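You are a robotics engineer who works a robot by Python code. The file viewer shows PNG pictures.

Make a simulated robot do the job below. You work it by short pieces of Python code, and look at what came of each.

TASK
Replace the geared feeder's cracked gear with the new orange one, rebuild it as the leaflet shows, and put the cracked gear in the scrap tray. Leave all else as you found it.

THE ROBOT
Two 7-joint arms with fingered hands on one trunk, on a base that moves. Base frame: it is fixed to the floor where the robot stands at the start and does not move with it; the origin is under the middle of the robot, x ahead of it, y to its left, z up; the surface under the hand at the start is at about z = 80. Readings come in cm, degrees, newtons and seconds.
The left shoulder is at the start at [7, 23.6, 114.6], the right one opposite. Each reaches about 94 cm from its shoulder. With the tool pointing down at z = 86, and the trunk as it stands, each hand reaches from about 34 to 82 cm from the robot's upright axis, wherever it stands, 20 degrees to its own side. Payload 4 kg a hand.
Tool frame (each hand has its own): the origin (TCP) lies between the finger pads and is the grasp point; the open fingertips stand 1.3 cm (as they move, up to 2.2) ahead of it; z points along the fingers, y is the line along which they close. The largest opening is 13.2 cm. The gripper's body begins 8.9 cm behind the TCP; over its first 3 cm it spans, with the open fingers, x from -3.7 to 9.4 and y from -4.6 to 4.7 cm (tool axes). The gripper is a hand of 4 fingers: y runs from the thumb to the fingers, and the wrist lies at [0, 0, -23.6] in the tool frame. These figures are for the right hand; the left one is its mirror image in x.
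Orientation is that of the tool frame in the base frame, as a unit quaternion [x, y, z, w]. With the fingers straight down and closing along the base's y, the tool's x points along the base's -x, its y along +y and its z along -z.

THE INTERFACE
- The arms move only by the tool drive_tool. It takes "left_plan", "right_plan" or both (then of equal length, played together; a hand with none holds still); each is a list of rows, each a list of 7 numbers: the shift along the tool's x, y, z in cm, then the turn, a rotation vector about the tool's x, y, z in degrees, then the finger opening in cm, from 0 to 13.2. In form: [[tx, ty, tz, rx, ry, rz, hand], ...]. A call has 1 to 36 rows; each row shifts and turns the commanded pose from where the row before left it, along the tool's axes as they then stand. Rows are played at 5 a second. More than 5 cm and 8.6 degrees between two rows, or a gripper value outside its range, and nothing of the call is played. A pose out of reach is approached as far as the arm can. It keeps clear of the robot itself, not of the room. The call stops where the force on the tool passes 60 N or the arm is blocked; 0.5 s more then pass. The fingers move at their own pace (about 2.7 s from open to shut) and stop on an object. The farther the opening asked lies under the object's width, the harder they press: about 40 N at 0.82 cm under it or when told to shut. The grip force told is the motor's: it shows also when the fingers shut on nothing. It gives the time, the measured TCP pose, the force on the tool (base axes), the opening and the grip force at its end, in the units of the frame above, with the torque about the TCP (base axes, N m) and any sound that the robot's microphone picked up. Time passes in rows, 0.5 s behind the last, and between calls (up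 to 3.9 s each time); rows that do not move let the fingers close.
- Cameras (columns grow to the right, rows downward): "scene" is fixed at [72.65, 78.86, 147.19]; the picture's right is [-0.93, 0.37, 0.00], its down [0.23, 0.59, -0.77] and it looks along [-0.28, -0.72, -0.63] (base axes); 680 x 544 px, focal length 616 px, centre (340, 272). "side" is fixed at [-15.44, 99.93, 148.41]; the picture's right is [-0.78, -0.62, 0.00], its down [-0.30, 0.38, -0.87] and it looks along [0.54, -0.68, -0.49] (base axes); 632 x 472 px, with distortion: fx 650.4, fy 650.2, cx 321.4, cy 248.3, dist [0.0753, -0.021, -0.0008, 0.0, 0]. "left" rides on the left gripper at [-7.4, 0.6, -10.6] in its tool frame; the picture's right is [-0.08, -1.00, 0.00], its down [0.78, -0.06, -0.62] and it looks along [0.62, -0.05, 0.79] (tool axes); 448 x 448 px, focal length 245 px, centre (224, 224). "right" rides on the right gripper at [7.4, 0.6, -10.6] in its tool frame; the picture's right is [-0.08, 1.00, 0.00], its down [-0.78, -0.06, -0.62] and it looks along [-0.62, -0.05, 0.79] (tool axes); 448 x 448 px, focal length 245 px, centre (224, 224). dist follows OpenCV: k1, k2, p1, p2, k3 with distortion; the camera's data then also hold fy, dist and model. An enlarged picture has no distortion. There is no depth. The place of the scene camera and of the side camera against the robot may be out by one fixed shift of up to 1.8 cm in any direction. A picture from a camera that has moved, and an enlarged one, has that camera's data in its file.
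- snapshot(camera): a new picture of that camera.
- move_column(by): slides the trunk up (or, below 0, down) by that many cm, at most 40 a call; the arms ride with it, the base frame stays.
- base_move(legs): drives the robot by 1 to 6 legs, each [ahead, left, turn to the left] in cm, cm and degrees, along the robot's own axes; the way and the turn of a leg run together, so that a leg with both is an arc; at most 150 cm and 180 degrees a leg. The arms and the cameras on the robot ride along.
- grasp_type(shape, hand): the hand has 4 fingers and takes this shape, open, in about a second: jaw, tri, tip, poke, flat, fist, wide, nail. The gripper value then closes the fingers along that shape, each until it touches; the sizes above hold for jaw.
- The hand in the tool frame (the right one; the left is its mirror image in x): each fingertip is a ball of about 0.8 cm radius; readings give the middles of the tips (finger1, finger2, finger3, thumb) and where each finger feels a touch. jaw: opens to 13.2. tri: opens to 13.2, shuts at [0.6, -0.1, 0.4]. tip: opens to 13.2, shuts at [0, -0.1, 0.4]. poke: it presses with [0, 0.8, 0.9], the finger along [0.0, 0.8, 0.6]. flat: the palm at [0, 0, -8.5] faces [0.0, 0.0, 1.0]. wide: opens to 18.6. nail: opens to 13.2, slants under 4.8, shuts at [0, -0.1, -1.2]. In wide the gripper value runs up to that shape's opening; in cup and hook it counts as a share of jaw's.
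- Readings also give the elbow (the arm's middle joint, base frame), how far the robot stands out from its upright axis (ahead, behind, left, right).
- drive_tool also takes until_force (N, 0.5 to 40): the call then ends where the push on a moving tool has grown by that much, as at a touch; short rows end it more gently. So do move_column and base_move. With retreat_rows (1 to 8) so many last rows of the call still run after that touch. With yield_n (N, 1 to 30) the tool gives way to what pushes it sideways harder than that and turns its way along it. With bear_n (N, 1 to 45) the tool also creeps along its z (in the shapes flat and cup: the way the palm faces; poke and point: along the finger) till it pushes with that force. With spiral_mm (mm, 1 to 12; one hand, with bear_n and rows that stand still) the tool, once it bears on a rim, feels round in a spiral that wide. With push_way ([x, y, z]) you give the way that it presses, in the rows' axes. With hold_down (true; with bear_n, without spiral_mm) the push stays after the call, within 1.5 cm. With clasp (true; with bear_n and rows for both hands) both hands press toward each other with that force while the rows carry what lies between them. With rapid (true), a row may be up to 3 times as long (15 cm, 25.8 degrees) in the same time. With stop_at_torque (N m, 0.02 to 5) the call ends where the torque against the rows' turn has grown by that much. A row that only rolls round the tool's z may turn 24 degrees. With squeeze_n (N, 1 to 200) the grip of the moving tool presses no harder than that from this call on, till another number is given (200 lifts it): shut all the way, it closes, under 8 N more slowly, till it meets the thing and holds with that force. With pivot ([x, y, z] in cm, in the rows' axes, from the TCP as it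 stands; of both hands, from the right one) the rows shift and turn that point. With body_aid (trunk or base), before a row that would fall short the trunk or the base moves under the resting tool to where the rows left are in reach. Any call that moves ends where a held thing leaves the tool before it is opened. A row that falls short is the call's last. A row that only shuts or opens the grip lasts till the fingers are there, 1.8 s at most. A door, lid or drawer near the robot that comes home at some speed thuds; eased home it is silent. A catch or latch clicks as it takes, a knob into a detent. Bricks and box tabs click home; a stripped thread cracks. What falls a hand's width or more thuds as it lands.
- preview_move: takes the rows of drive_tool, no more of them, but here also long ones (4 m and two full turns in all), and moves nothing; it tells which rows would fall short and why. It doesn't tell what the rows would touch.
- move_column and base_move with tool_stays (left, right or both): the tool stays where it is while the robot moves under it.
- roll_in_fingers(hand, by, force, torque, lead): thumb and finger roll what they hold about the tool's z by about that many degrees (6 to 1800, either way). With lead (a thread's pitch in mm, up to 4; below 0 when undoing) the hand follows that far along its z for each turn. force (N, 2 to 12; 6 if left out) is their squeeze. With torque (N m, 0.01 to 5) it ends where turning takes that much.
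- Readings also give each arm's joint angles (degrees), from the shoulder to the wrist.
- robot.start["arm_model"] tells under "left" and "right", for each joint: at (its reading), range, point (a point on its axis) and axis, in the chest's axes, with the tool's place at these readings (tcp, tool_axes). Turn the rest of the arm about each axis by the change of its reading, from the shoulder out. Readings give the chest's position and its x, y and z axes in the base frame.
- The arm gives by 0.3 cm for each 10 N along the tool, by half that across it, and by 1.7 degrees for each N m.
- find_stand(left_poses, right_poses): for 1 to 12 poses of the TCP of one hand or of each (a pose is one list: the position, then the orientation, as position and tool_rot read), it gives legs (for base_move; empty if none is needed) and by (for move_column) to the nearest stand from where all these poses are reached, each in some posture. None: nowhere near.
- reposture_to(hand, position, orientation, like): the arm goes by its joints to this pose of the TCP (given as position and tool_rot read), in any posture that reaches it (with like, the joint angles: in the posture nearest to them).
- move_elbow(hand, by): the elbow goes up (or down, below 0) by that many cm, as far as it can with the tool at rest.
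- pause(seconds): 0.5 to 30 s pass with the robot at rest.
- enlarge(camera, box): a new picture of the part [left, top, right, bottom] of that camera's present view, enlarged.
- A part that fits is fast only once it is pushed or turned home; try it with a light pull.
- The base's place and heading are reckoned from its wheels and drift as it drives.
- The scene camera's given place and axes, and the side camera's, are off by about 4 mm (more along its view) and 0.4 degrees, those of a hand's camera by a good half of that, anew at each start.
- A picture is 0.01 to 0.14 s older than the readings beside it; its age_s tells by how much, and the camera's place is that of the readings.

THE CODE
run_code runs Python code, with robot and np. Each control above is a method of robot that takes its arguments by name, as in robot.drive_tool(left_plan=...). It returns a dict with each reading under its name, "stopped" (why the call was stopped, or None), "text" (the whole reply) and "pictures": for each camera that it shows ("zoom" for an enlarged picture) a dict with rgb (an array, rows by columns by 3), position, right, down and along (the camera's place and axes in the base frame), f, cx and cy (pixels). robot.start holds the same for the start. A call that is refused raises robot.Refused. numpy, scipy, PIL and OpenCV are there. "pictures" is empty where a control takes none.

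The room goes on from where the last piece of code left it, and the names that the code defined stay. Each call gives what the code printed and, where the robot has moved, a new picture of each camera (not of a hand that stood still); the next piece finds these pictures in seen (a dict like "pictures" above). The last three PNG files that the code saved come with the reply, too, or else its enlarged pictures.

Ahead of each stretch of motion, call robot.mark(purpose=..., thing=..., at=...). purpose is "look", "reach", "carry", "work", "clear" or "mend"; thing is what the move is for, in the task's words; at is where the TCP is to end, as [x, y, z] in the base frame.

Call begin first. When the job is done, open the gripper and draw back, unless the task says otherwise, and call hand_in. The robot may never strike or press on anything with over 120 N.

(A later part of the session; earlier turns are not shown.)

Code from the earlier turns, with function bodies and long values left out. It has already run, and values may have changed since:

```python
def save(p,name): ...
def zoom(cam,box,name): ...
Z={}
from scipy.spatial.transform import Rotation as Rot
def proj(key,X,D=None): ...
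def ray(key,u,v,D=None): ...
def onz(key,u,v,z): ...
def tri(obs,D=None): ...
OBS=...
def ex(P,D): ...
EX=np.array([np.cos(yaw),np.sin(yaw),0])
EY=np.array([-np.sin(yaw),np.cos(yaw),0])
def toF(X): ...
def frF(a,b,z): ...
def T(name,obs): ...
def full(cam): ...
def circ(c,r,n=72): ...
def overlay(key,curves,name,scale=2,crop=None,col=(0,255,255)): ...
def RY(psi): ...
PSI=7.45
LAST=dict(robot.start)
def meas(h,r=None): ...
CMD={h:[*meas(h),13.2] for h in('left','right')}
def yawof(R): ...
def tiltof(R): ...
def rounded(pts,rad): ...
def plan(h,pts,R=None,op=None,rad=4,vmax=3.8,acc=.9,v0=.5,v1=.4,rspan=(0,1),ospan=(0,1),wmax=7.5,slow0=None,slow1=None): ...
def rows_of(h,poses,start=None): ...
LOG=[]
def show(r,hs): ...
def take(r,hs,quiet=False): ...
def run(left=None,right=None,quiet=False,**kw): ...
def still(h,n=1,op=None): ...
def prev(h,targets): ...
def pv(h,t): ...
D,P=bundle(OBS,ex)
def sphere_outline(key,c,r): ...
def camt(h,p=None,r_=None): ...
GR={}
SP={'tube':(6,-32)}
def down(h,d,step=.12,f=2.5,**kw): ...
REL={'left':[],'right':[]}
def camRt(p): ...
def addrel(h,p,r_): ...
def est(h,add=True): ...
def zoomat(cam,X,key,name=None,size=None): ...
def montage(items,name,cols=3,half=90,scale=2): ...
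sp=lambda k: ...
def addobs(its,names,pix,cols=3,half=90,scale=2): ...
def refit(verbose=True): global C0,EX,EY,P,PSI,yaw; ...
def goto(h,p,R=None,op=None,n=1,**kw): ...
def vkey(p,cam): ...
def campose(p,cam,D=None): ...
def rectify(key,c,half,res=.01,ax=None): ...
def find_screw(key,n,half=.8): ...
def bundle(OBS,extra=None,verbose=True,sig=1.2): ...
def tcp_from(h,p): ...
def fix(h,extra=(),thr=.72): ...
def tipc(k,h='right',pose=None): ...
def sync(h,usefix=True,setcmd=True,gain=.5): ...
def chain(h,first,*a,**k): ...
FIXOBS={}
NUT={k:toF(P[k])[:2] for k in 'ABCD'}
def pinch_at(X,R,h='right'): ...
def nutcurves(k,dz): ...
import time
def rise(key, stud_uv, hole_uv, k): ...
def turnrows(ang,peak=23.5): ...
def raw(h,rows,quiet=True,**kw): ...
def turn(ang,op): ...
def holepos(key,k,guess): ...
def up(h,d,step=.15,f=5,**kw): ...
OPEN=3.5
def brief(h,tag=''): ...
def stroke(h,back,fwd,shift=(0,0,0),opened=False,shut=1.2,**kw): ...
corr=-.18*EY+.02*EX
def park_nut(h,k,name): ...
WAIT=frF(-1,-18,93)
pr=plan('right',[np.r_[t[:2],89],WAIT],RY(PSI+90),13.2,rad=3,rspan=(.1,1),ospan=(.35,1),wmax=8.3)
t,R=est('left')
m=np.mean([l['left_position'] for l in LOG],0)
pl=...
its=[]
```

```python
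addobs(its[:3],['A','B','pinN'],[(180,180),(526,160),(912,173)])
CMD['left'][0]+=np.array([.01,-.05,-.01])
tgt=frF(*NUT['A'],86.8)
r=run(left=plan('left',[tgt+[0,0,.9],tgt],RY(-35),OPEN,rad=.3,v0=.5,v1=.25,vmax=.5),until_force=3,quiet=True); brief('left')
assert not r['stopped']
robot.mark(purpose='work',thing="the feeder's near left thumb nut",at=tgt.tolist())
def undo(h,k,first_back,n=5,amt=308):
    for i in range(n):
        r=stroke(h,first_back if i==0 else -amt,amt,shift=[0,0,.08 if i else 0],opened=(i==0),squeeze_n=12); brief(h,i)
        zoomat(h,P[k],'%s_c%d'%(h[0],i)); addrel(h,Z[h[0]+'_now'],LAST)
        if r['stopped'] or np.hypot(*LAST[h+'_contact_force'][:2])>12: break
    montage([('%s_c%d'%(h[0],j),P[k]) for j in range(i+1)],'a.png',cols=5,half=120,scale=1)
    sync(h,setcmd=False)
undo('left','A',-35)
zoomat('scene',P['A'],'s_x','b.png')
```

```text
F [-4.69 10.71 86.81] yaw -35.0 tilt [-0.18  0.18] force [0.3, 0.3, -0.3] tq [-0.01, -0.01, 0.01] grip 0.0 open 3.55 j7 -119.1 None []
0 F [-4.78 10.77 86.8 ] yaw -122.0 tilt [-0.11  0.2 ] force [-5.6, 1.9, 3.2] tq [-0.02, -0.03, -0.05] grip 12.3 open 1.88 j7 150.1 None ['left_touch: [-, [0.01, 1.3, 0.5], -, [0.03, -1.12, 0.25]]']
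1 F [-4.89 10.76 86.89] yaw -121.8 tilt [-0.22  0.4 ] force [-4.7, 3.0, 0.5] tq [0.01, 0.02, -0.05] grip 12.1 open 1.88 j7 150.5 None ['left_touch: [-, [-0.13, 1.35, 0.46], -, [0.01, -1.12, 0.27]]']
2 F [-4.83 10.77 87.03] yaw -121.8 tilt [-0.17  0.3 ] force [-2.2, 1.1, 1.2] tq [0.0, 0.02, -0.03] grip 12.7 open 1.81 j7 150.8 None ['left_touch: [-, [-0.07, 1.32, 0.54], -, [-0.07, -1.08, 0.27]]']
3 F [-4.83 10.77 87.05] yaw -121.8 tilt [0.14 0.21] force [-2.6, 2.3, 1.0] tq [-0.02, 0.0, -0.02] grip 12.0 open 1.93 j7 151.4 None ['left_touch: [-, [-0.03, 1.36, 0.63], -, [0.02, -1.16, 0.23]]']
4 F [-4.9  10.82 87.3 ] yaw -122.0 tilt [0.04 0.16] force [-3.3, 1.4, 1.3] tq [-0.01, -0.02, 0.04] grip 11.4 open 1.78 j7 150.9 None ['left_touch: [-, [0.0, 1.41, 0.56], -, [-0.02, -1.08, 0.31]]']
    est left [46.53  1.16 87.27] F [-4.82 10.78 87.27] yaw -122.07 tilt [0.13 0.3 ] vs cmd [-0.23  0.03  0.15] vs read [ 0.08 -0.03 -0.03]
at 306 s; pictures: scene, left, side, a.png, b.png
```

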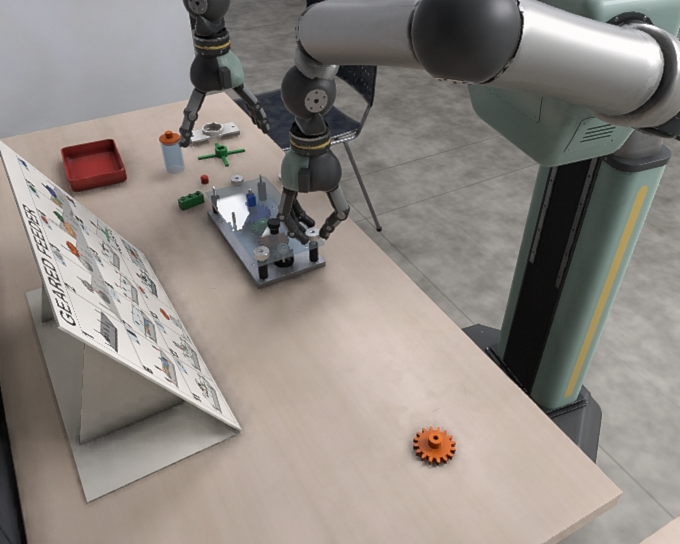

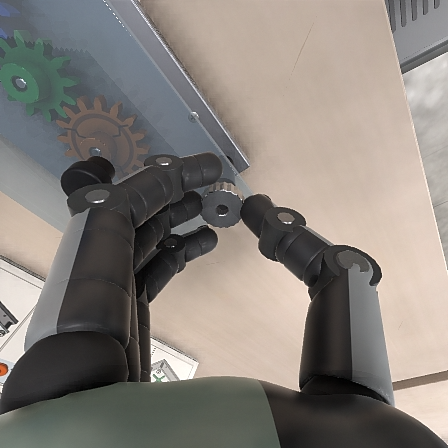

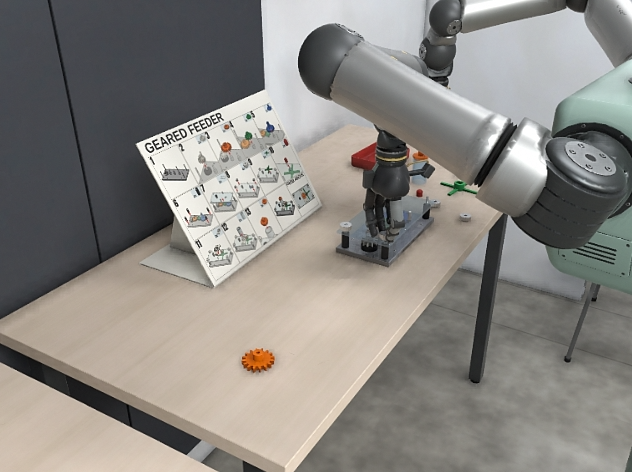

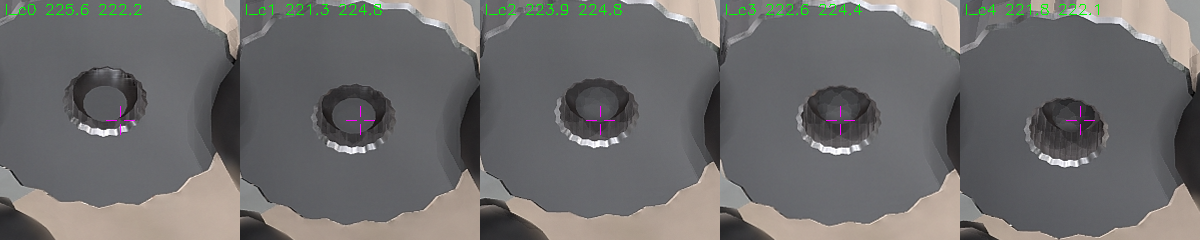

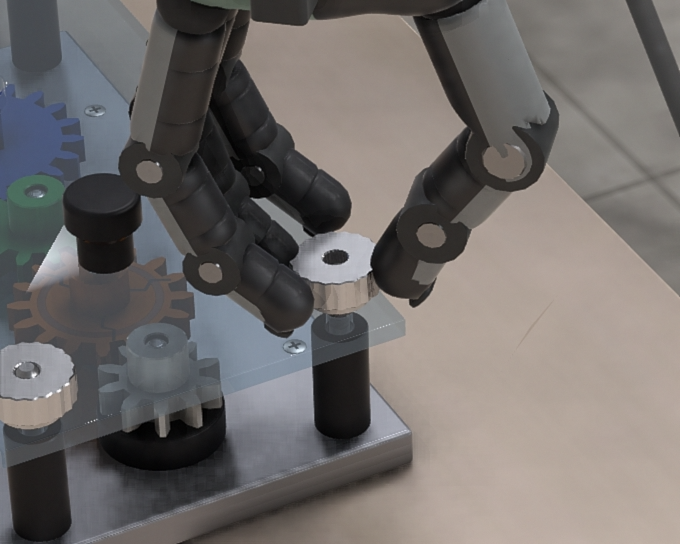

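```python
SP['A']=(-1.5,20); SP['B']=(5.5,20.5)
r=park_nut('left','A',"the feeder's near left thumb nut")
assert CMD['left'][0][2]<82
t,R,_=CMD['left']
robot.mark(purpose='clear',thing="the feeder's near left thumb nut",at=(t+[0,0,3]).tolist())
r=run(left=[[t+[0,0,.03],R,2.8],[t+[0,0,.1],R,3.5]],quiet=True)
robot.mark(purpose='reach',thing="the feeder's far left thumb nut",at=frF(*NUT['B'],86.8).tolist())
pl=plan('left',[np.r_[t[:2],90],frF(*NUT['B'],91),frF(*NUT['B'],88.4)],RY(140),3.7,rad=[3.5,2.2],rspan=(.08,.97),wmax=8.3,slow1=(1.2,.6))
print(len(pl)); r=run(left=pl); sync('left',setcmd=False)
its=[]
for n in ['A','B','pinN','pinF','axle','D']:
    zoomat('left',P[n],'l4'+n); its.append(('l4'+n,P[n]))
montage(its,'a.png')
```

```text
lift F [-4.66 10.7  88.44] yaw -122.1 tilt [0.4  0.22] force [0.2, -0.5, -0.3] tq [0.01, 0.04, 0.0] grip 12.2 open 1.62 j7 150.6 None ['left_touch: [-, [-0.05, 1.44, 0.54], -, [-0.07, -0.95, 0.32]]']
over F [-1.36 19.9  82.08] yaw -122.0 tilt [-0.01  0.26] force [-0.6, -0.9, 0.0] tq [0.0, 0.04, 0.04] grip 11.9 open 1.62 j7 140.7 None ['left_touch: [-, [-0.04, 1.53, 0.48], -, [-0.02, -0.95, 0.27]]']
    est left [48.49 10.81 81.68] F [-1.63 20.09 81.68] yaw -122.13 tilt [-0.03  0.25] vs cmd [-0.14  0.07  0.58] vs read [0.04 0.04 0.03]
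down F [-1.67 20.06 81.65] yaw -122.0 tilt [-0.01  0.26] force [-0.2, -0.4, 0.7] tq [0.0, 0.0, -0.03] grip 11.8 open 1.62 j7 140.9 stopped in row 7 (left hand): the force on the tool changed by as much as was asked; the commanded pose now lies on the row's line, as far along as the tool got ['left_touch: [-, [0.01, 1.47, 0.67], -, [0.04, -1.01, 0.28]]']
16
t 316.7 stopped: None
  left pos [55.89  2.22 88.37] F [ 4.59 10.61 88.37] yaw 140.1 tilt [ 0.22 -0.08] | cmd err [ 0.01 -0.1  -0.03] | force [0.2, 0.1, 1.1] tq [-0.01, 0.02, 0.0] open 3.63 grip 0.1
    tips [[-2.33, 2.58, 0.47], [0.04, 2.57, 0.46], [2.34, 2.61, 0.53], [-0.03, -2.79, 0.32]] joints [119.9, 4.9, -126.1, 88.3, -57.4, 30.3, 42.8]
    > left joints allow a turn about the tool's z of: [230.0, -140.0]
    fix left ['scFL', 'scNR'] [ 0.18 -0.1   0.01 -0.01 -0.15  0.06] cost 6.0
    est left [56.16  2.18 88.41] F [ 4.85 10.54 88.41] yaw 140.08 tilt [0.21 0.04] vs cmd [ 0.27 -0.14  0.01] vs read [ 0.27 -0.04  0.04]
at 317 s; pictures: scene, left, side, a.png
```

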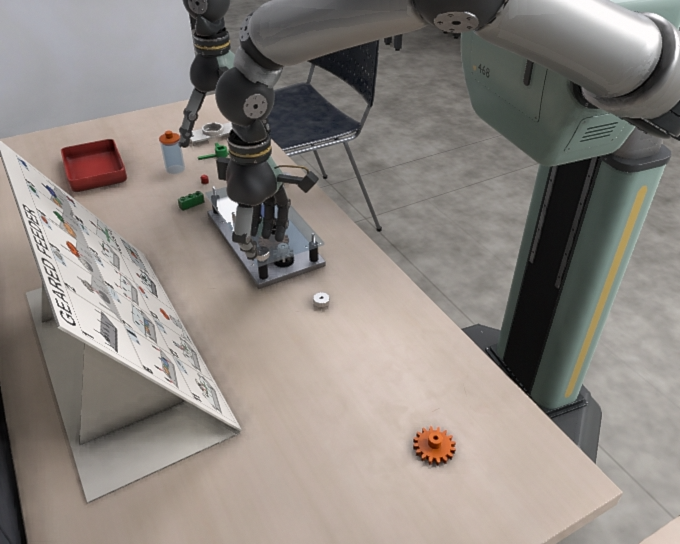

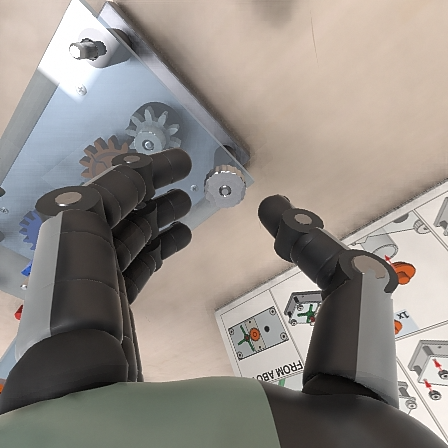

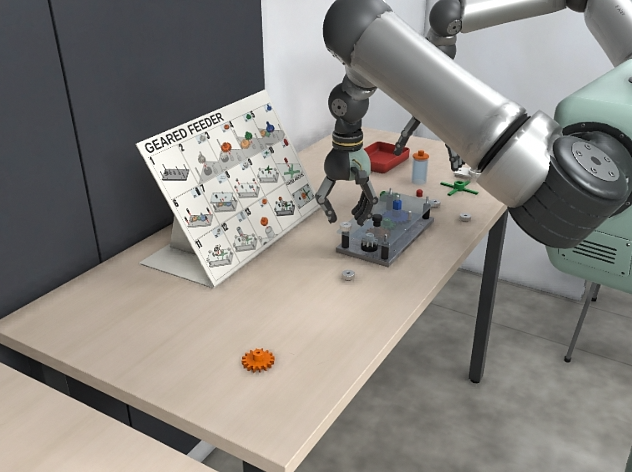

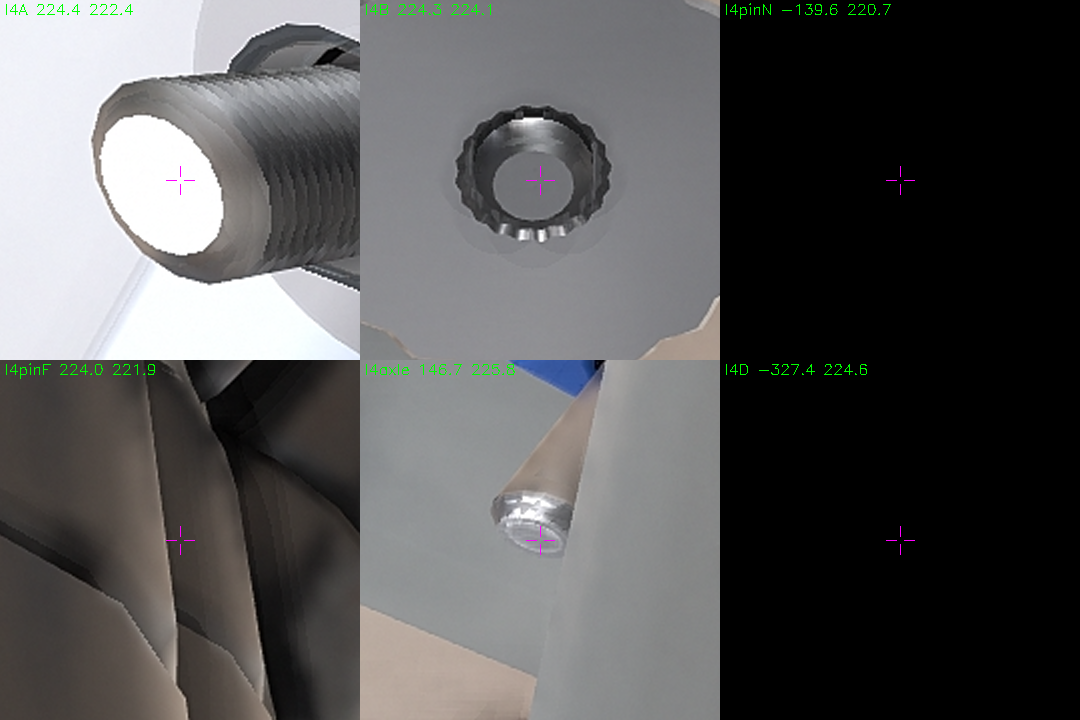

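```python
addobs(its,['A','B','pinN','pinF','axle','D'],[(161,184),(533,186),None,None,(537,538),None])
for n,l in FIXOBS.items():
    for o in l:
        if o[0][0]=='l' and o[0] not in [x[0] for x in OBS[n]]: OBS[n].append(o)
FIXOBS={}
t0=time.time(); refit(); print(time.time()-t0)
t,R=tcp_from('left',Z['l_now']); print(toF(t),toF(meas('left')[0]),toF(P['B']))
print(np.array([x[0] for x in REL['left']]), np.mean([x[0] for x in REL['left']],0))
zoomat('left',t-[0,0,.45],'l_x',None,150)
overlay('l_x',tipc('l_x','left',pose=(t,R))+[np.array([t-[0,0,.45]]),np.array([P['B']+[0,0,1.4]])],'a.png',2)
zoomat('side',t,'d_x'); overlay('d_x',tipc('d_x','left',pose=(t,R)),'b.png',4,(190,130,460,330))
```

```text
shift [ 0.1  -0.24 -1.03] cost 46.19888432084063
scene [ 0.06  0.09  0.58 -0.34  0.08 -0.  ] [0.22 0.21 0.28 0.12 0.12 0.1 ]
side [-0.13 -0.13 -0.18  0.27 -0.12 -0.02] [0.22 0.22 0.3  0.1  0.1  0.1 ]
left [ 0.01 -0.11 -0.11  0.05 -0.04 -0.14] [0.05 0.09 0.11 0.09 0.09 0.08]
right [-0.15  0.04 -0.09 -0.03  0.26  0.07] [0.04 0.09 0.11 0.07 0.08 0.08]
('left', (49.86, 6.56, 99.02)) [ 0.06 -0.05  0.01 -0.07 -0.07 -0.01]
('left', (51.82, 19.88, 111.75)) [ 0.05  0.06  0.    0.09 -0.05 -0.02]
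('left', (53.2, -2.75, 99.02)) [ 0.01 -0.08 -0.02 -0.08 -0.03  0.07]
('right', (37.89, -17.18, 109.25)) [-0.01 -0.04  0.06  0.   -0.05 -0.02]
('right', (45.37, -9.68, 103.06)) [-0.03 -0.06 -0.03  0.04  0.05  0.03]
('right', (49.67, -19.86, 97.65)) [-0.01  0.03 -0.04 -0.02  0.02 -0.02]
('right', (49.69, -19.7, 97.69)) [-0.05 -0.   -0.03 -0.01  0.06  0.01]
('right', (49.8, -19.66, 100.29)) [-0.1  -0.09 -0.06 -0.1   0.06  0.04]
('right', (52.72, -16.61, 97.43)) [ 0.03  0.08 -0.04 -0.01  0.06 -0.06]
('right', (53.31, -16.78, 97.13)) [-0.05  0.01  0.07  0.08  0.05  0.01]
('right', (53.67, -20.62, 101.74)) [-0.02  0.15  0.04  0.12  0.01  0.04]
('right', (53.85, -20.7, 99.23)) [ 0.04 -0.03 -0.05  0.01 -0.03  0.01]
('right', (53.86, -20.85, 99.15)) [ 0.    0.02 -0.02  0.03  0.   -0.02]
('right', (55.7, -24.31, 99.15)) [ 0.07 -0.01  0.11  0.04 -0.09  0.03]
A [46.72  1.15 86.57] sd [0.03 0.04 0.14] max res 1.8
B [55.86  2.34 86.57] sd [0.03 0.04 0.14] max res 0.7
C [ 58.64 -18.9   86.57] sd [0.04 0.04 0.14] max res 0.6
D [ 49.52 -20.11  86.59] sd [0.04 0.04 0.14] max res 1.6
pinN [47.99 -9.99 87.17] sd [0.03 0.03 0.14] max res 1.7
pinF [57.52 -8.74 87.18] sd [0.03 0.04 0.14] max res 0.7
lid [52.66 -9.4  94.96] sd [0.04 0.04 0.14] max res 2.4
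knob [51.97 -3.49 87.33] sd [0.04 0.06 0.14] max res 1.0
newg [44.99 40.57 81.97] sd [0.08 0.11 0.16] max res 0.6
scNL [46.82 -2.68 81.24] sd [0.03 0.03 0.14] max res 1.3
scFL [56.74 -1.39 81.24] sd [0.03 0.04 0.14] max res 1.2
scFR [ 58.57 -15.27  81.24] sd [0.04 0.04 0.14] max res 1.0
scNR [ 48.64 -16.58  81.25] sd [0.03 0.04 0.14] max res 0.8
axle [ 53.28 -13.34  88.19] sd [0.03 0.04 0.14] max res 1.1
C0 [52.69 -8.88  0.  ] psi 7.489840592895731
{'A': [-4.61, 10.72, 86.57], 'B': [4.61, 10.71, 86.57], 'C': [4.6, -10.71, 86.57], 'D': [-4.6, -10.72, 86.59], 'pinN': [-4.8, -0.48, 87.17], 'pinF': [4.81, -0.49, 87.18], 'lid': [-0.09, -0.51, 94.96], 'knob': [-0.01, 5.43, 87.33], 'newg': [-1.19, 50.03, 81.97], 'scNL': [-5.01, 6.91, 81.24], 'scFL': [5.0, 6.9, 81.24], 'scFR': [5.0, -7.11, 81.24], 'scNR': [-5.01, -7.1, 81.25], 'axle': [0.01, -4.5, 88.19]}
0.9408667087554932
[ 4.75 10.56 88.4 ] [ 4.62 10.59 88.37] [ 4.61 10.71 86.57]
[[ -7.46   0.31 -10.57]
 [ -7.45   0.48 -10.63]
 [ -7.45   0.47 -10.63]
 [ -7.41   0.59 -10.56]
 [ -7.41   0.69 -10.64]
 [ -7.3    0.68 -10.76]
 [ -7.51   0.65 -10.69]
 [ -7.46   0.67 -10.74]
 [ -7.42   0.77 -10.54]
 [ -7.42   0.77 -10.54]
 [ -7.31   0.63 -10.7 ]
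 [ -7.37   0.52 -10.68]] [ -7.41   0.6  -10.64]
at 317 s; pictures: a.png, b.png
```

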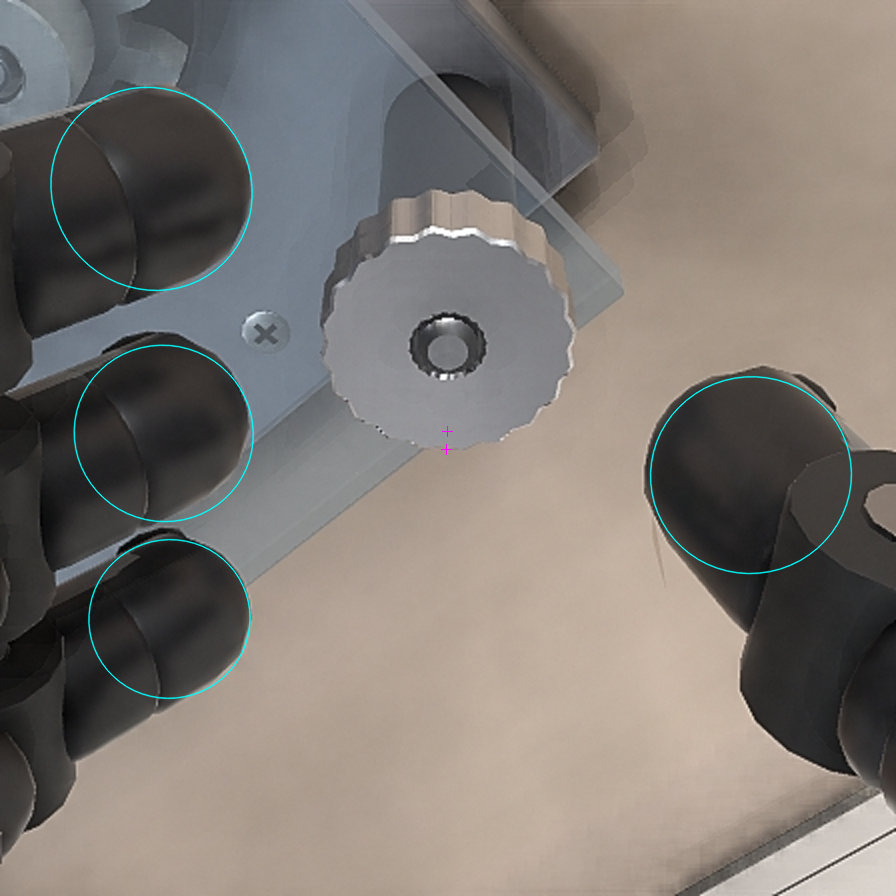

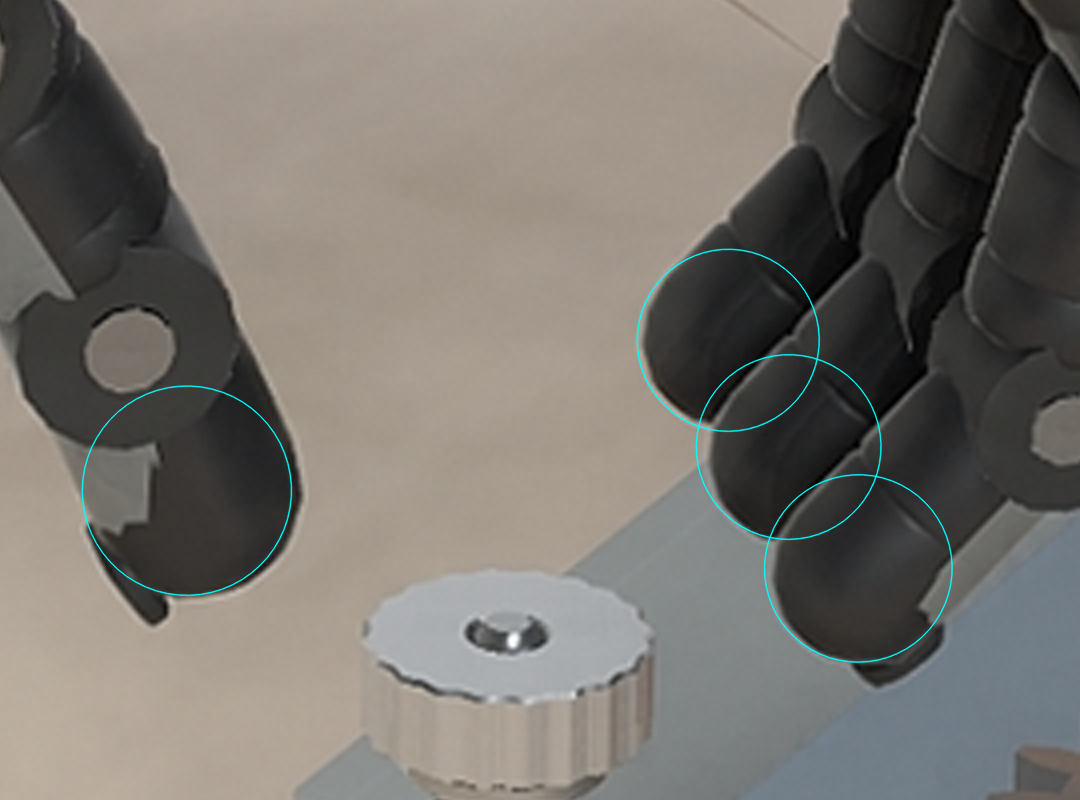

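```python
NUT={k:toF(P[k])[:2] for k in 'ABCD'}
CMD['left'][0]+=.6*(t-CMD['left'][0])
tgt=frF(*NUT['B'],86.8)
r=run(left=plan('left',[tgt+[0,0,.9],tgt],RY(140),OPEN,rad=.3,v0=.5,v1=.25,vmax=.5),until_force=3,quiet=True); brief('left')
assert not r['stopped']
robot.mark(purpose='work',thing="the feeder's far left thumb nut",at=tgt.tolist())
undo('left','B',-197)
zoomat('scene',P['B'],'s_x','b.png')
```

```text
F [ 4.63 10.56 86.66] yaw 140.1 tilt [ 0.22 -0.08] force [-0.1, -0.2, -0.1] tq [-0.01, 0.01, -0.03] grip 0.1 open 3.54 j7 43.1 None []
0 F [ 4.45 10.7  86.72] yaw -109.0 tilt [-0.16  0.03] force [-5.0, -0.6, 1.2] tq [-0.04, -0.03, -0.01] grip 11.9 open 1.79 j7 146.6 None ['left_touch: [-, [-0.04, 1.28, 0.63], -, [0.14, -1.19, 0.28]]']
1 F [ 4.39 10.84 86.76] yaw -108.7 tilt [0.12 0.23] force [-4.7, 0.0, 0.8] tq [0.04, 0.0, -0.03] grip 11.6 open 1.71 j7 147.0 None ['left_touch: [-, [-0.02, 1.43, 0.65], -, [0.01, -1.14, 0.27]]']
2 F [ 4.41 10.65 86.9 ] yaw -108.7 tilt [0.03 0.16] force [-6.0, 0.8, 4.0] tq [-0.01, 0.0, -0.01] grip 11.8 open 1.8 j7 147.0 None ['left_touch: [-, [0.01, 1.32, 0.51], -, [-0.03, -1.08, 0.25]]']
3 F [ 4.39 10.66 86.95] yaw -108.6 tilt [-0.04  0.25] force [-6.2, 1.3, 3.0] tq [0.0, 0.02, -0.03] grip 11.5 open 1.85 j7 147.3 None ['left_touch: [-, [-0.06, 1.34, 0.49], -, [0.04, -1.1, 0.32]]']
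4 F [ 4.42 10.79 87.12] yaw -108.6 tilt [0.05 0.32] force [-5.0, 1.6, 3.2] tq [0.01, -0.02, -0.01] grip 12.1 open 1.71 j7 147.5 None ['left_touch: [-, [-0.06, 1.4, 0.49], -, [0.03, -1.01, 0.37]]']
    fix left ['scNL', 'scFL'] [-0.03 -0.04  0.03 -0.02  0.03 -0.02] cost 0.5
    est left [55.74  2.31 87.09] F [ 4.49 10.69 87.09] yaw -108.61 tilt [0.05 0.37] vs cmd [-0.11 -0.03 -0.03] vs read [ 0.08 -0.08 -0.03]
at 367 s; pictures: scene, left, side, a.png, b.png
```

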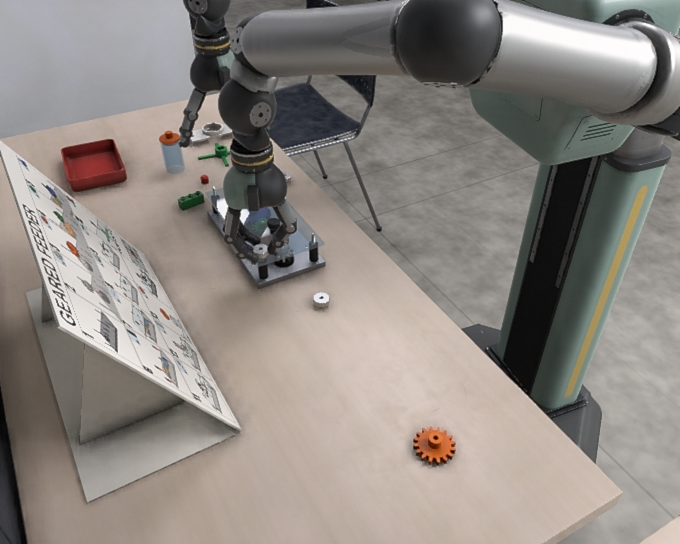

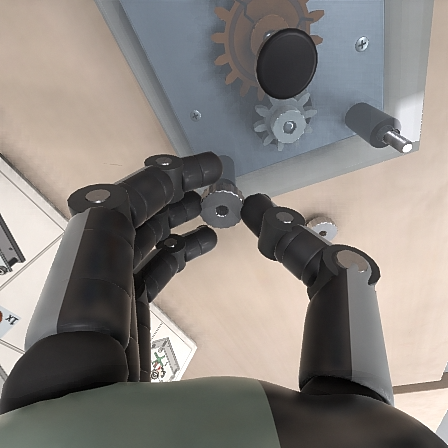

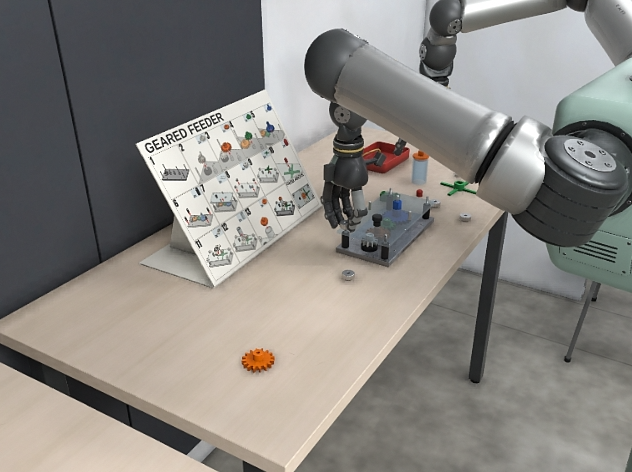

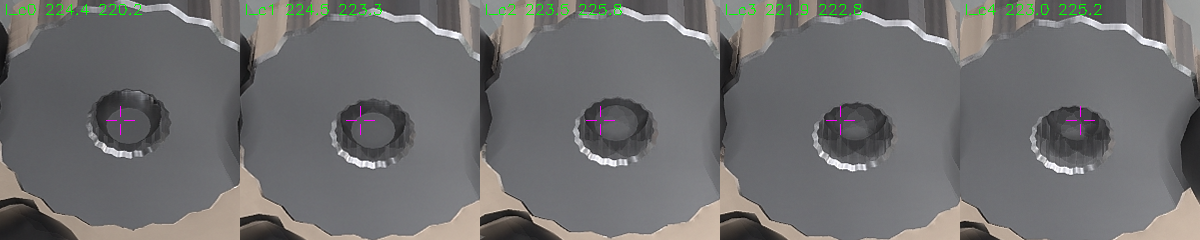

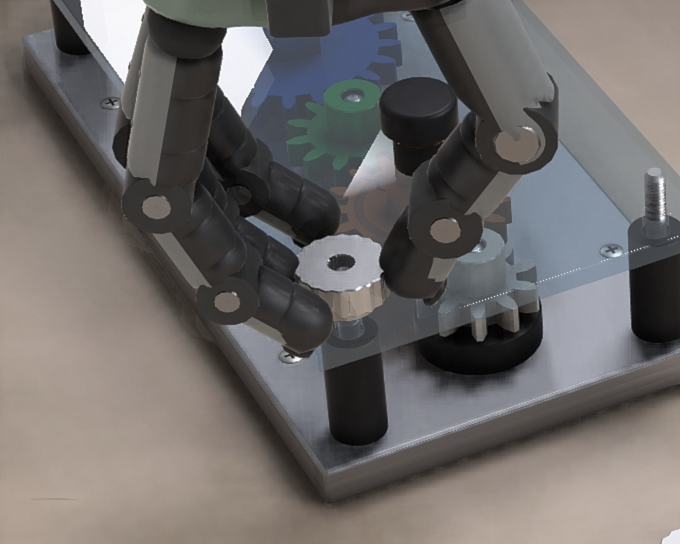

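```python
r=park_nut('left','B',"the feeder's far left thumb nut")
assert CMD['left'][0][2]<82
t,R,_=CMD['left']
LW=frF(3,21,92)
robot.mark(purpose='clear',thing="the feeder's far left thumb nut",at=LW.tolist())
r=run(left=[[t+[0,0,.03],R,2.8],[t+[0,0,.1],R,3.5]],quiet=True)
pl=plan('left',[np.r_[t[:2],88],LW],RY(165),7,rad=3,rspan=(.1,1),ospan=(.3,1),wmax=8.3)
robot.mark(purpose='reach',thing="the feeder's clear cover plate",at=frF(.05,.25,85.32).tolist())
pr=plan('right',[frF(.05,.25,93),frF(.05,.25,87.2)],RY(PSI+90),13.2,rad=4,slow1=(1.5,.6))
n=max(0,len(pl)-len(pr)); print(len(pl),len(pr))
r=run(left=pl,right=still('right',n)+pr); sync('right',setcmd=False)
zoomat('side',frF(0,0,85),'d_x','a.png',130); zoomat('scene',frF(0,0,85),'s_x','b.png',150)
```

```text
lift F [ 4.73 10.73 88.43] yaw -108.8 tilt [0.21 0.29] force [0.3, -0.1, -0.1] tq [0.0, -0.05, 0.01] grip 11.6 open 1.67 j7 146.9 None ['left_touch: [-, [0.01, 1.53, 0.51], -, [0.07, -1.0, 0.32]]']
over F [ 5.43 20.4  82.03] yaw -109.0 tilt [0.09 0.07] force [0.3, 0.1, 0.1] tq [0.0, 0.03, 0.01] grip 11.8 open 1.44 j7 142.0 None ['left_touch: [-, [0.02, 1.58, 0.63], -, [0.0, -0.87, 0.41]]']
    est left [55.52 12.16 81.54] F [ 5.55 20.49 81.54] yaw -109.06 tilt [0.07 0.11] vs cmd [0.05 0.   0.44] vs read [ 0.04 -0.01  0.09]
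down F [ 5.51 20.51 81.45] yaw -109.0 tilt [0.09 0.07] force [-0.9, 0.2, 0.4] tq [0.0, 0.01, -0.02] grip 11.8 open 1.34 j7 141.7 stopped in row 5 (left hand): the force on the tool changed by as much as was asked; the commanded pose now lies on the row's line, as far along as the tool got ['left_touch: [-, [-0.01, 1.52, 0.61], -, [-0.05, -0.94, 0.39]]']
12 12
t 377.6 stopped: None
  left pos [52.83 12.3  92.24] F [ 2.9  20.98 92.24] yaw 165.1 tilt [ 0.07 -0.36] | cmd err [-0.09 -0.03  0.24] | force [-0.3, 0.1, 0.6] tq [0.04, -0.02, 0.04] open 6.89 grip 0.1
    tips [[-2.27, 4.27, 0.52], [-0.07, 4.23, 0.58], [2.26, 4.21, 0.57], [-0.04, -4.34, 0.36]] joints [125.6, 22.4, -124.5, 103.2, -63.3, 27.1, 62.5]
  right pos [52.85 -8.49 87.08] F [ 0.21  0.37 87.08] yaw 97.5 tilt [-0.09  0.08] | cmd err [ 0.15  0.14 -0.12] | force [0.0, 0.1, 0.0] tq [0.02, 0.03, 0.0] open 13.23 grip 0.2
    tips [[2.35, 7.39, 0.51], [0.04, 7.45, 0.44], [-2.28, 7.36, 0.45], [0.0, -7.55, 0.37]] joints [115.3, 18.8, -118.7, 99.9, -66.0, 20.0, -18.2]
    > left joints allow a turn about the tool's z of: [240.0, -110.0]
    > right joints allow a turn about the tool's z of: [190.0, -160.0]
    fix right ['scNL', 'scFL', 'scFR'] [-0.07  0.07 -0.15 -0.    0.03 -0.04] cost 4.0
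    est right [52.8  -8.55 87.09] F [ 0.15  0.31 87.09] yaw 97.59 tilt [0.  0.1] vs cmd [ 0.09  0.08 -0.11] vs read [-0.05 -0.06  0.01]
at 378 s; pictures: scene, right, left, side, a.png, b.png
```

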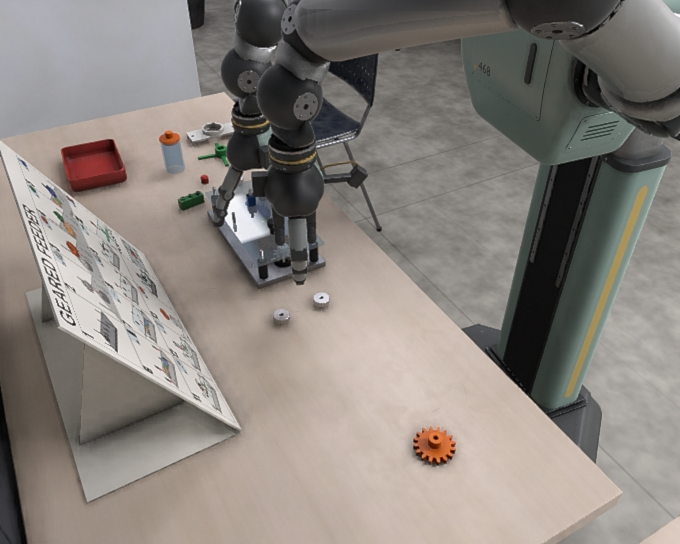

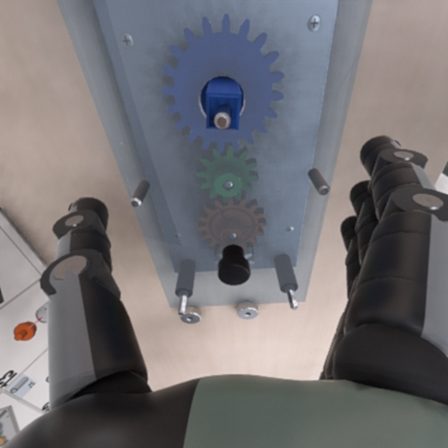

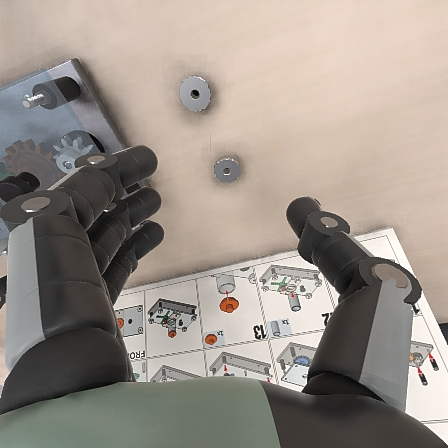

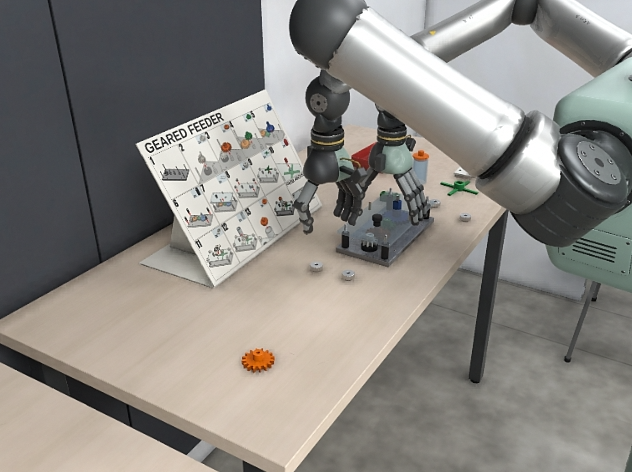

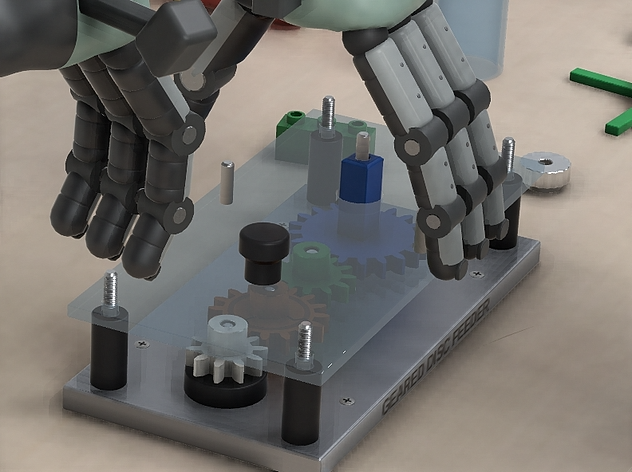

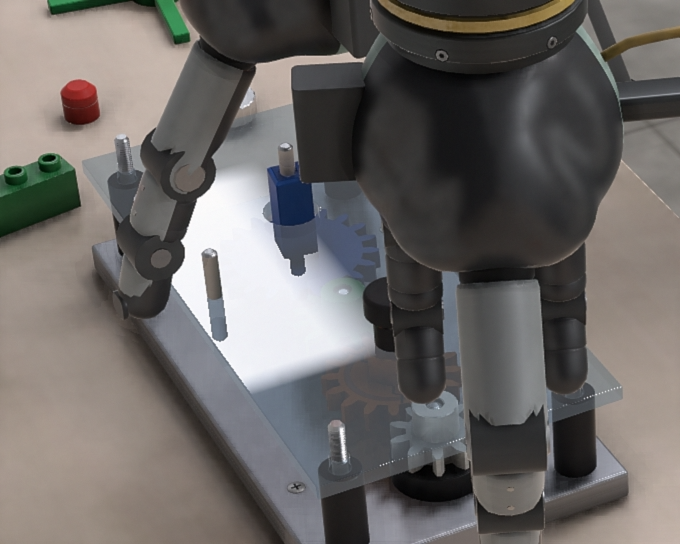

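```python
print('plate thickness',15/np.linalg.norm(proj('d1',frF(5.95,11.94,85.25))-proj('d1',frF(5.95,11.94,84.25))))
CMD['right'][0]+=.6*np.array([.1,.09,-.11])
tgt=frF(.05,.25,85.32)
r=run(right=plan('right',[tgt+[0,0,.9],tgt],RY(PSI+90),13.2,rad=.3,v0=.5,v1=.25,vmax=.5),until_force=3,quiet=True); brief('right')
assert not r['stopped']
r=run(right=still('right',1,10.8),squeeze_n=18); t,R=sync('right',setcmd=False); GR['plate']=[t.copy(),R.copy()]; GR['plate_cmd']=[CMD['right'][0].copy(),CMD['right'][1].copy()]
Z['r_pl0']=Z['r_now']
zoomat('side',frF(0,0,85),'d_pl0','a.png',130); zoomat('scene',frF(3,-2,85),'s_pl0','b.png')
for n in ['pinN','pinF','knob','A','B']: zoomat('right',P[n],'r_pl0'+n)
```

```text
plate thickness 0.590113174846359
 F [-0.02  0.05 85.46] yaw 97.5 tilt [-0.09  0.08] force [0.4, -0.3, 0.0] tq [-0.01, -0.01, 0.01] grip 0.0 open 13.23 j7 -18.0 None []
t 380.1 stopped: None
  right pos [52.64 -8.83 85.51] F [-0.04  0.06 85.51] yaw 97.5 tilt [0.15 0.17] | cmd err [-0.06 -0.2   0.19] | force [0.0, 0.5, 1.1] tq [0.02, -0.04, -0.03] open 12.0 grip 18.1
    tips [[2.32, 6.62, 0.58], [0.05, 6.57, 0.62], [-2.27, 6.61, 0.66], [0.0, -6.56, 0.49]] joints [113.7, 18.8, -119.2, 100.2, -65.1, 18.0, -17.9]
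    > left_mean force: [0.02, 0.03, 0.19]
    > right_mean force: [-0.07, 0.01, 0.5]
    > right_touch: [[2.33, 5.94, 0.47], [0.06, 6.01, 0.46], [-2.36, 6.02, 0.49], [0.04, -5.98, 0.4]]
    > right joints allow a turn about the tool's z of: [190.0, -160.0]
    fix right ['scNL', 'scFL', 'scNR', 'scFR'] [ 0.04 -0.02 -0.09  0.03 -0.01  0.01] cost 1.9
    est right [52.71 -8.64 85.48] F [ 0.06  0.24 85.48] yaw 97.58 tilt [0.11 0.18] vs cmd [ 0.01 -0.01  0.16] vs read [ 0.07  0.19 -0.03]
at 380 s; pictures: scene, right, side, a.png, b.png
```

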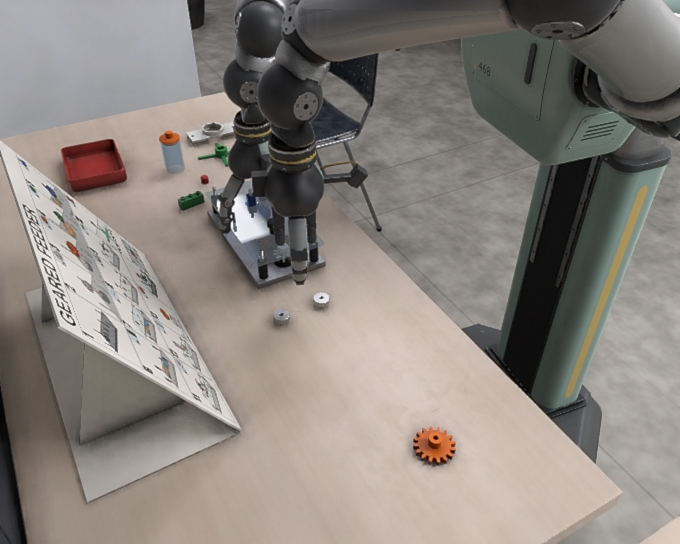

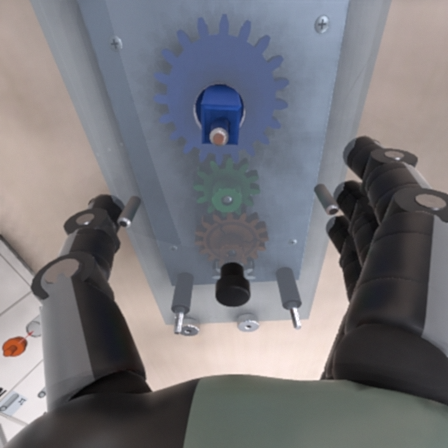

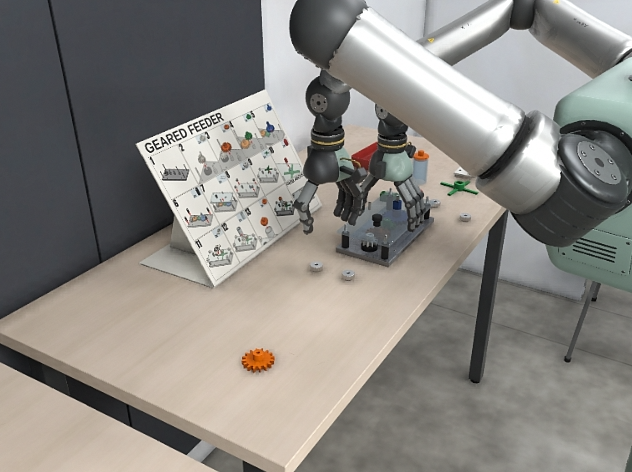

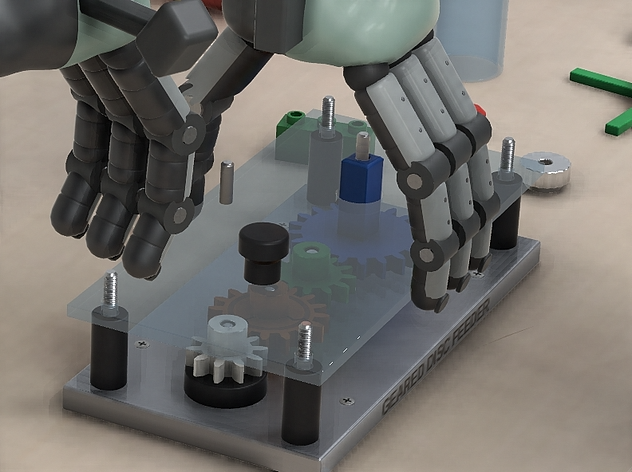

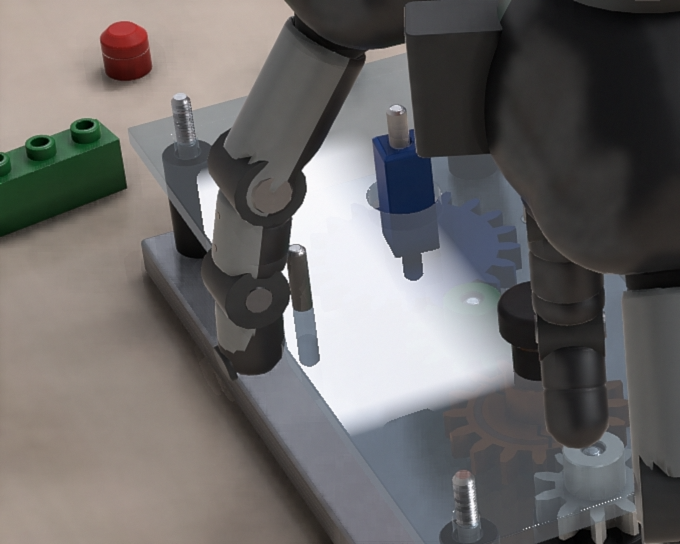

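```python
PW=frF(.05,-17,91.6)
robot.mark(purpose='carry',thing="the feeder's clear cover plate",at=PW.tolist())
r=up('right',3.0,.3,9); sync('right',setcmd=False)
zoomat('side',frF(0,0,86),'d_x','a.png',130)
```

```text
t 382.4 stopped: None
  right pos [52.64 -8.78 88.29] F [-0.03  0.11 88.29] yaw 97.5 tilt [0.08 0.09] | cmd err [-0.06 -0.15 -0.03] | force [-0.1, 0.3, -1.9] tq [-0.03, -0.02, 0.02] open 11.89 grip 17.6
    tips [[2.32, 6.62, 0.58], [0.05, 6.57, 0.62], [-2.27, 6.61, 0.66], [0.0, -6.56, 0.49]] joints [117.0, 19.0, -118.8, 100.5, -66.2, 21.4, -17.9]
    > right_touch: [[2.24, 5.99, 0.51], [-0.02, 6.04, 0.53], [-2.26, 6.02, 0.51], [-0.02, -5.98, 0.4]]
    > right joints allow a turn about the tool's z of: [190.0, -160.0]
    fix right ['scNL', 'scFL', 'scFR'] [-0.09  0.04 -0.05  0.    0.06  0.04] cost 1.6
    est right [52.69 -8.68 88.21] F [ 0.03  0.2  88.21] yaw 97.55 tilt [0.02 0.17] vs cmd [-0.02 -0.05 -0.11] vs read [ 0.05  0.1  -0.08]
at 382 s; pictures: scene, right, side, a.png
```

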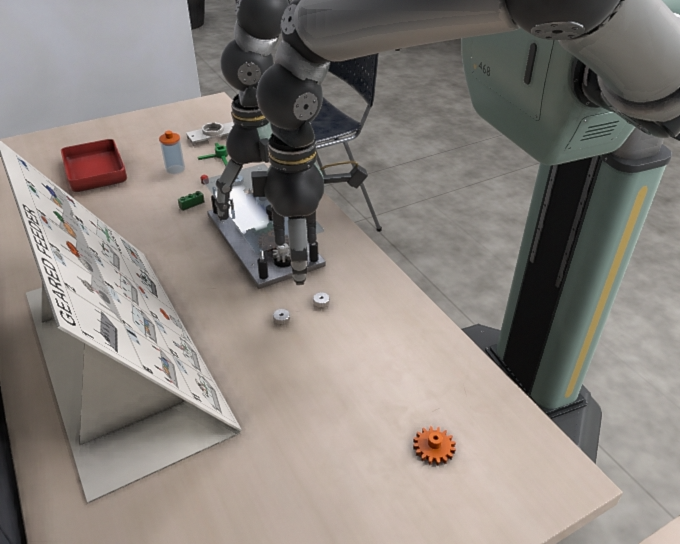

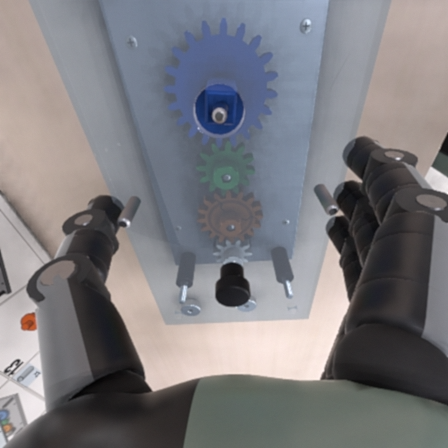

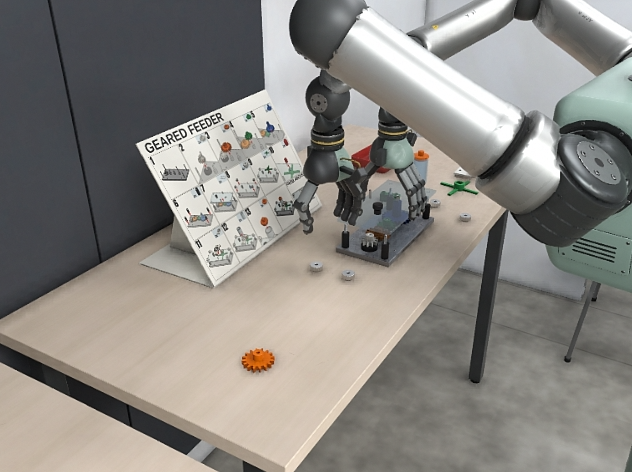

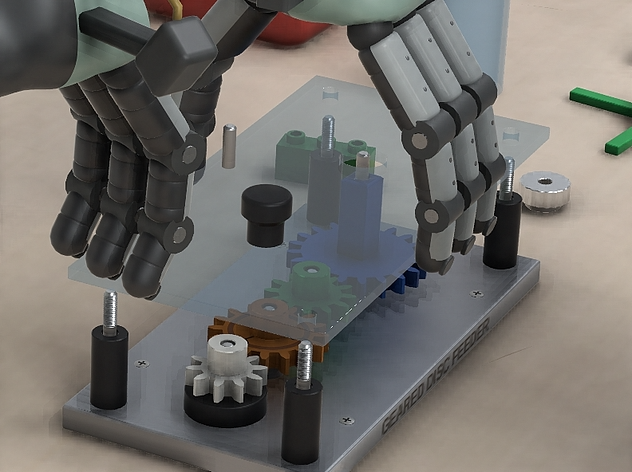

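```python
t=CMD['right'][0]
r=run(right=plan('right',[np.r_[t[:2],91.6],PW],rad=2,vmax=2.6,acc=.5)); sync('right',setcmd=False)
zoomat('side',frF(0,4,83.5),'d_g0','a.png'); zoomat('scene',frF(0,3,83.5),'s_g0','b.png'); zoomat('right',frF(0,3,83.5),'r_g0','c.png')
```

```text
t 386.0 stopped: None
  right pos [ 54.74 -25.84  91.71] F [ -0.17 -17.08  91.71] yaw 97.5 tilt [0.06 0.25] | cmd err [-0.21 -0.11  0.11] | force [-0.4, -0.2, -1.9] tq [-0.02, -0.04, 0.0] open 11.89 grip 17.8
    tips [[2.32, 6.62, 0.58], [0.05, 6.57, 0.62], [-2.27, 6.61, 0.66], [0.0, -6.56, 0.49]] joints [125.2, 38.1, -127.8, 100.5, -70.6, 23.8, -40.0]
    > right_touch: [[2.26, 6.04, 0.46], [-0.02, 6.03, 0.47], [-2.27, 5.99, 0.46], [0.04, -6.0, 0.41]]
    > right joints allow a turn about the tool's z of: [210.0, -130.0]
    fix right ['scFL', 'scFR'] [-0.07  0.    0.02  0.04  0.05  0.07] cost 1.2
    est right [ 54.76 -25.9   91.56] F [ -0.16 -17.15  91.56] yaw 97.61 tilt [0.01 0.28] vs cmd [-0.19 -0.17 -0.04] vs read [ 0.02 -0.06 -0.15]
at 386 s; pictures: scene, right, side, a.png, b.png, c.png
```

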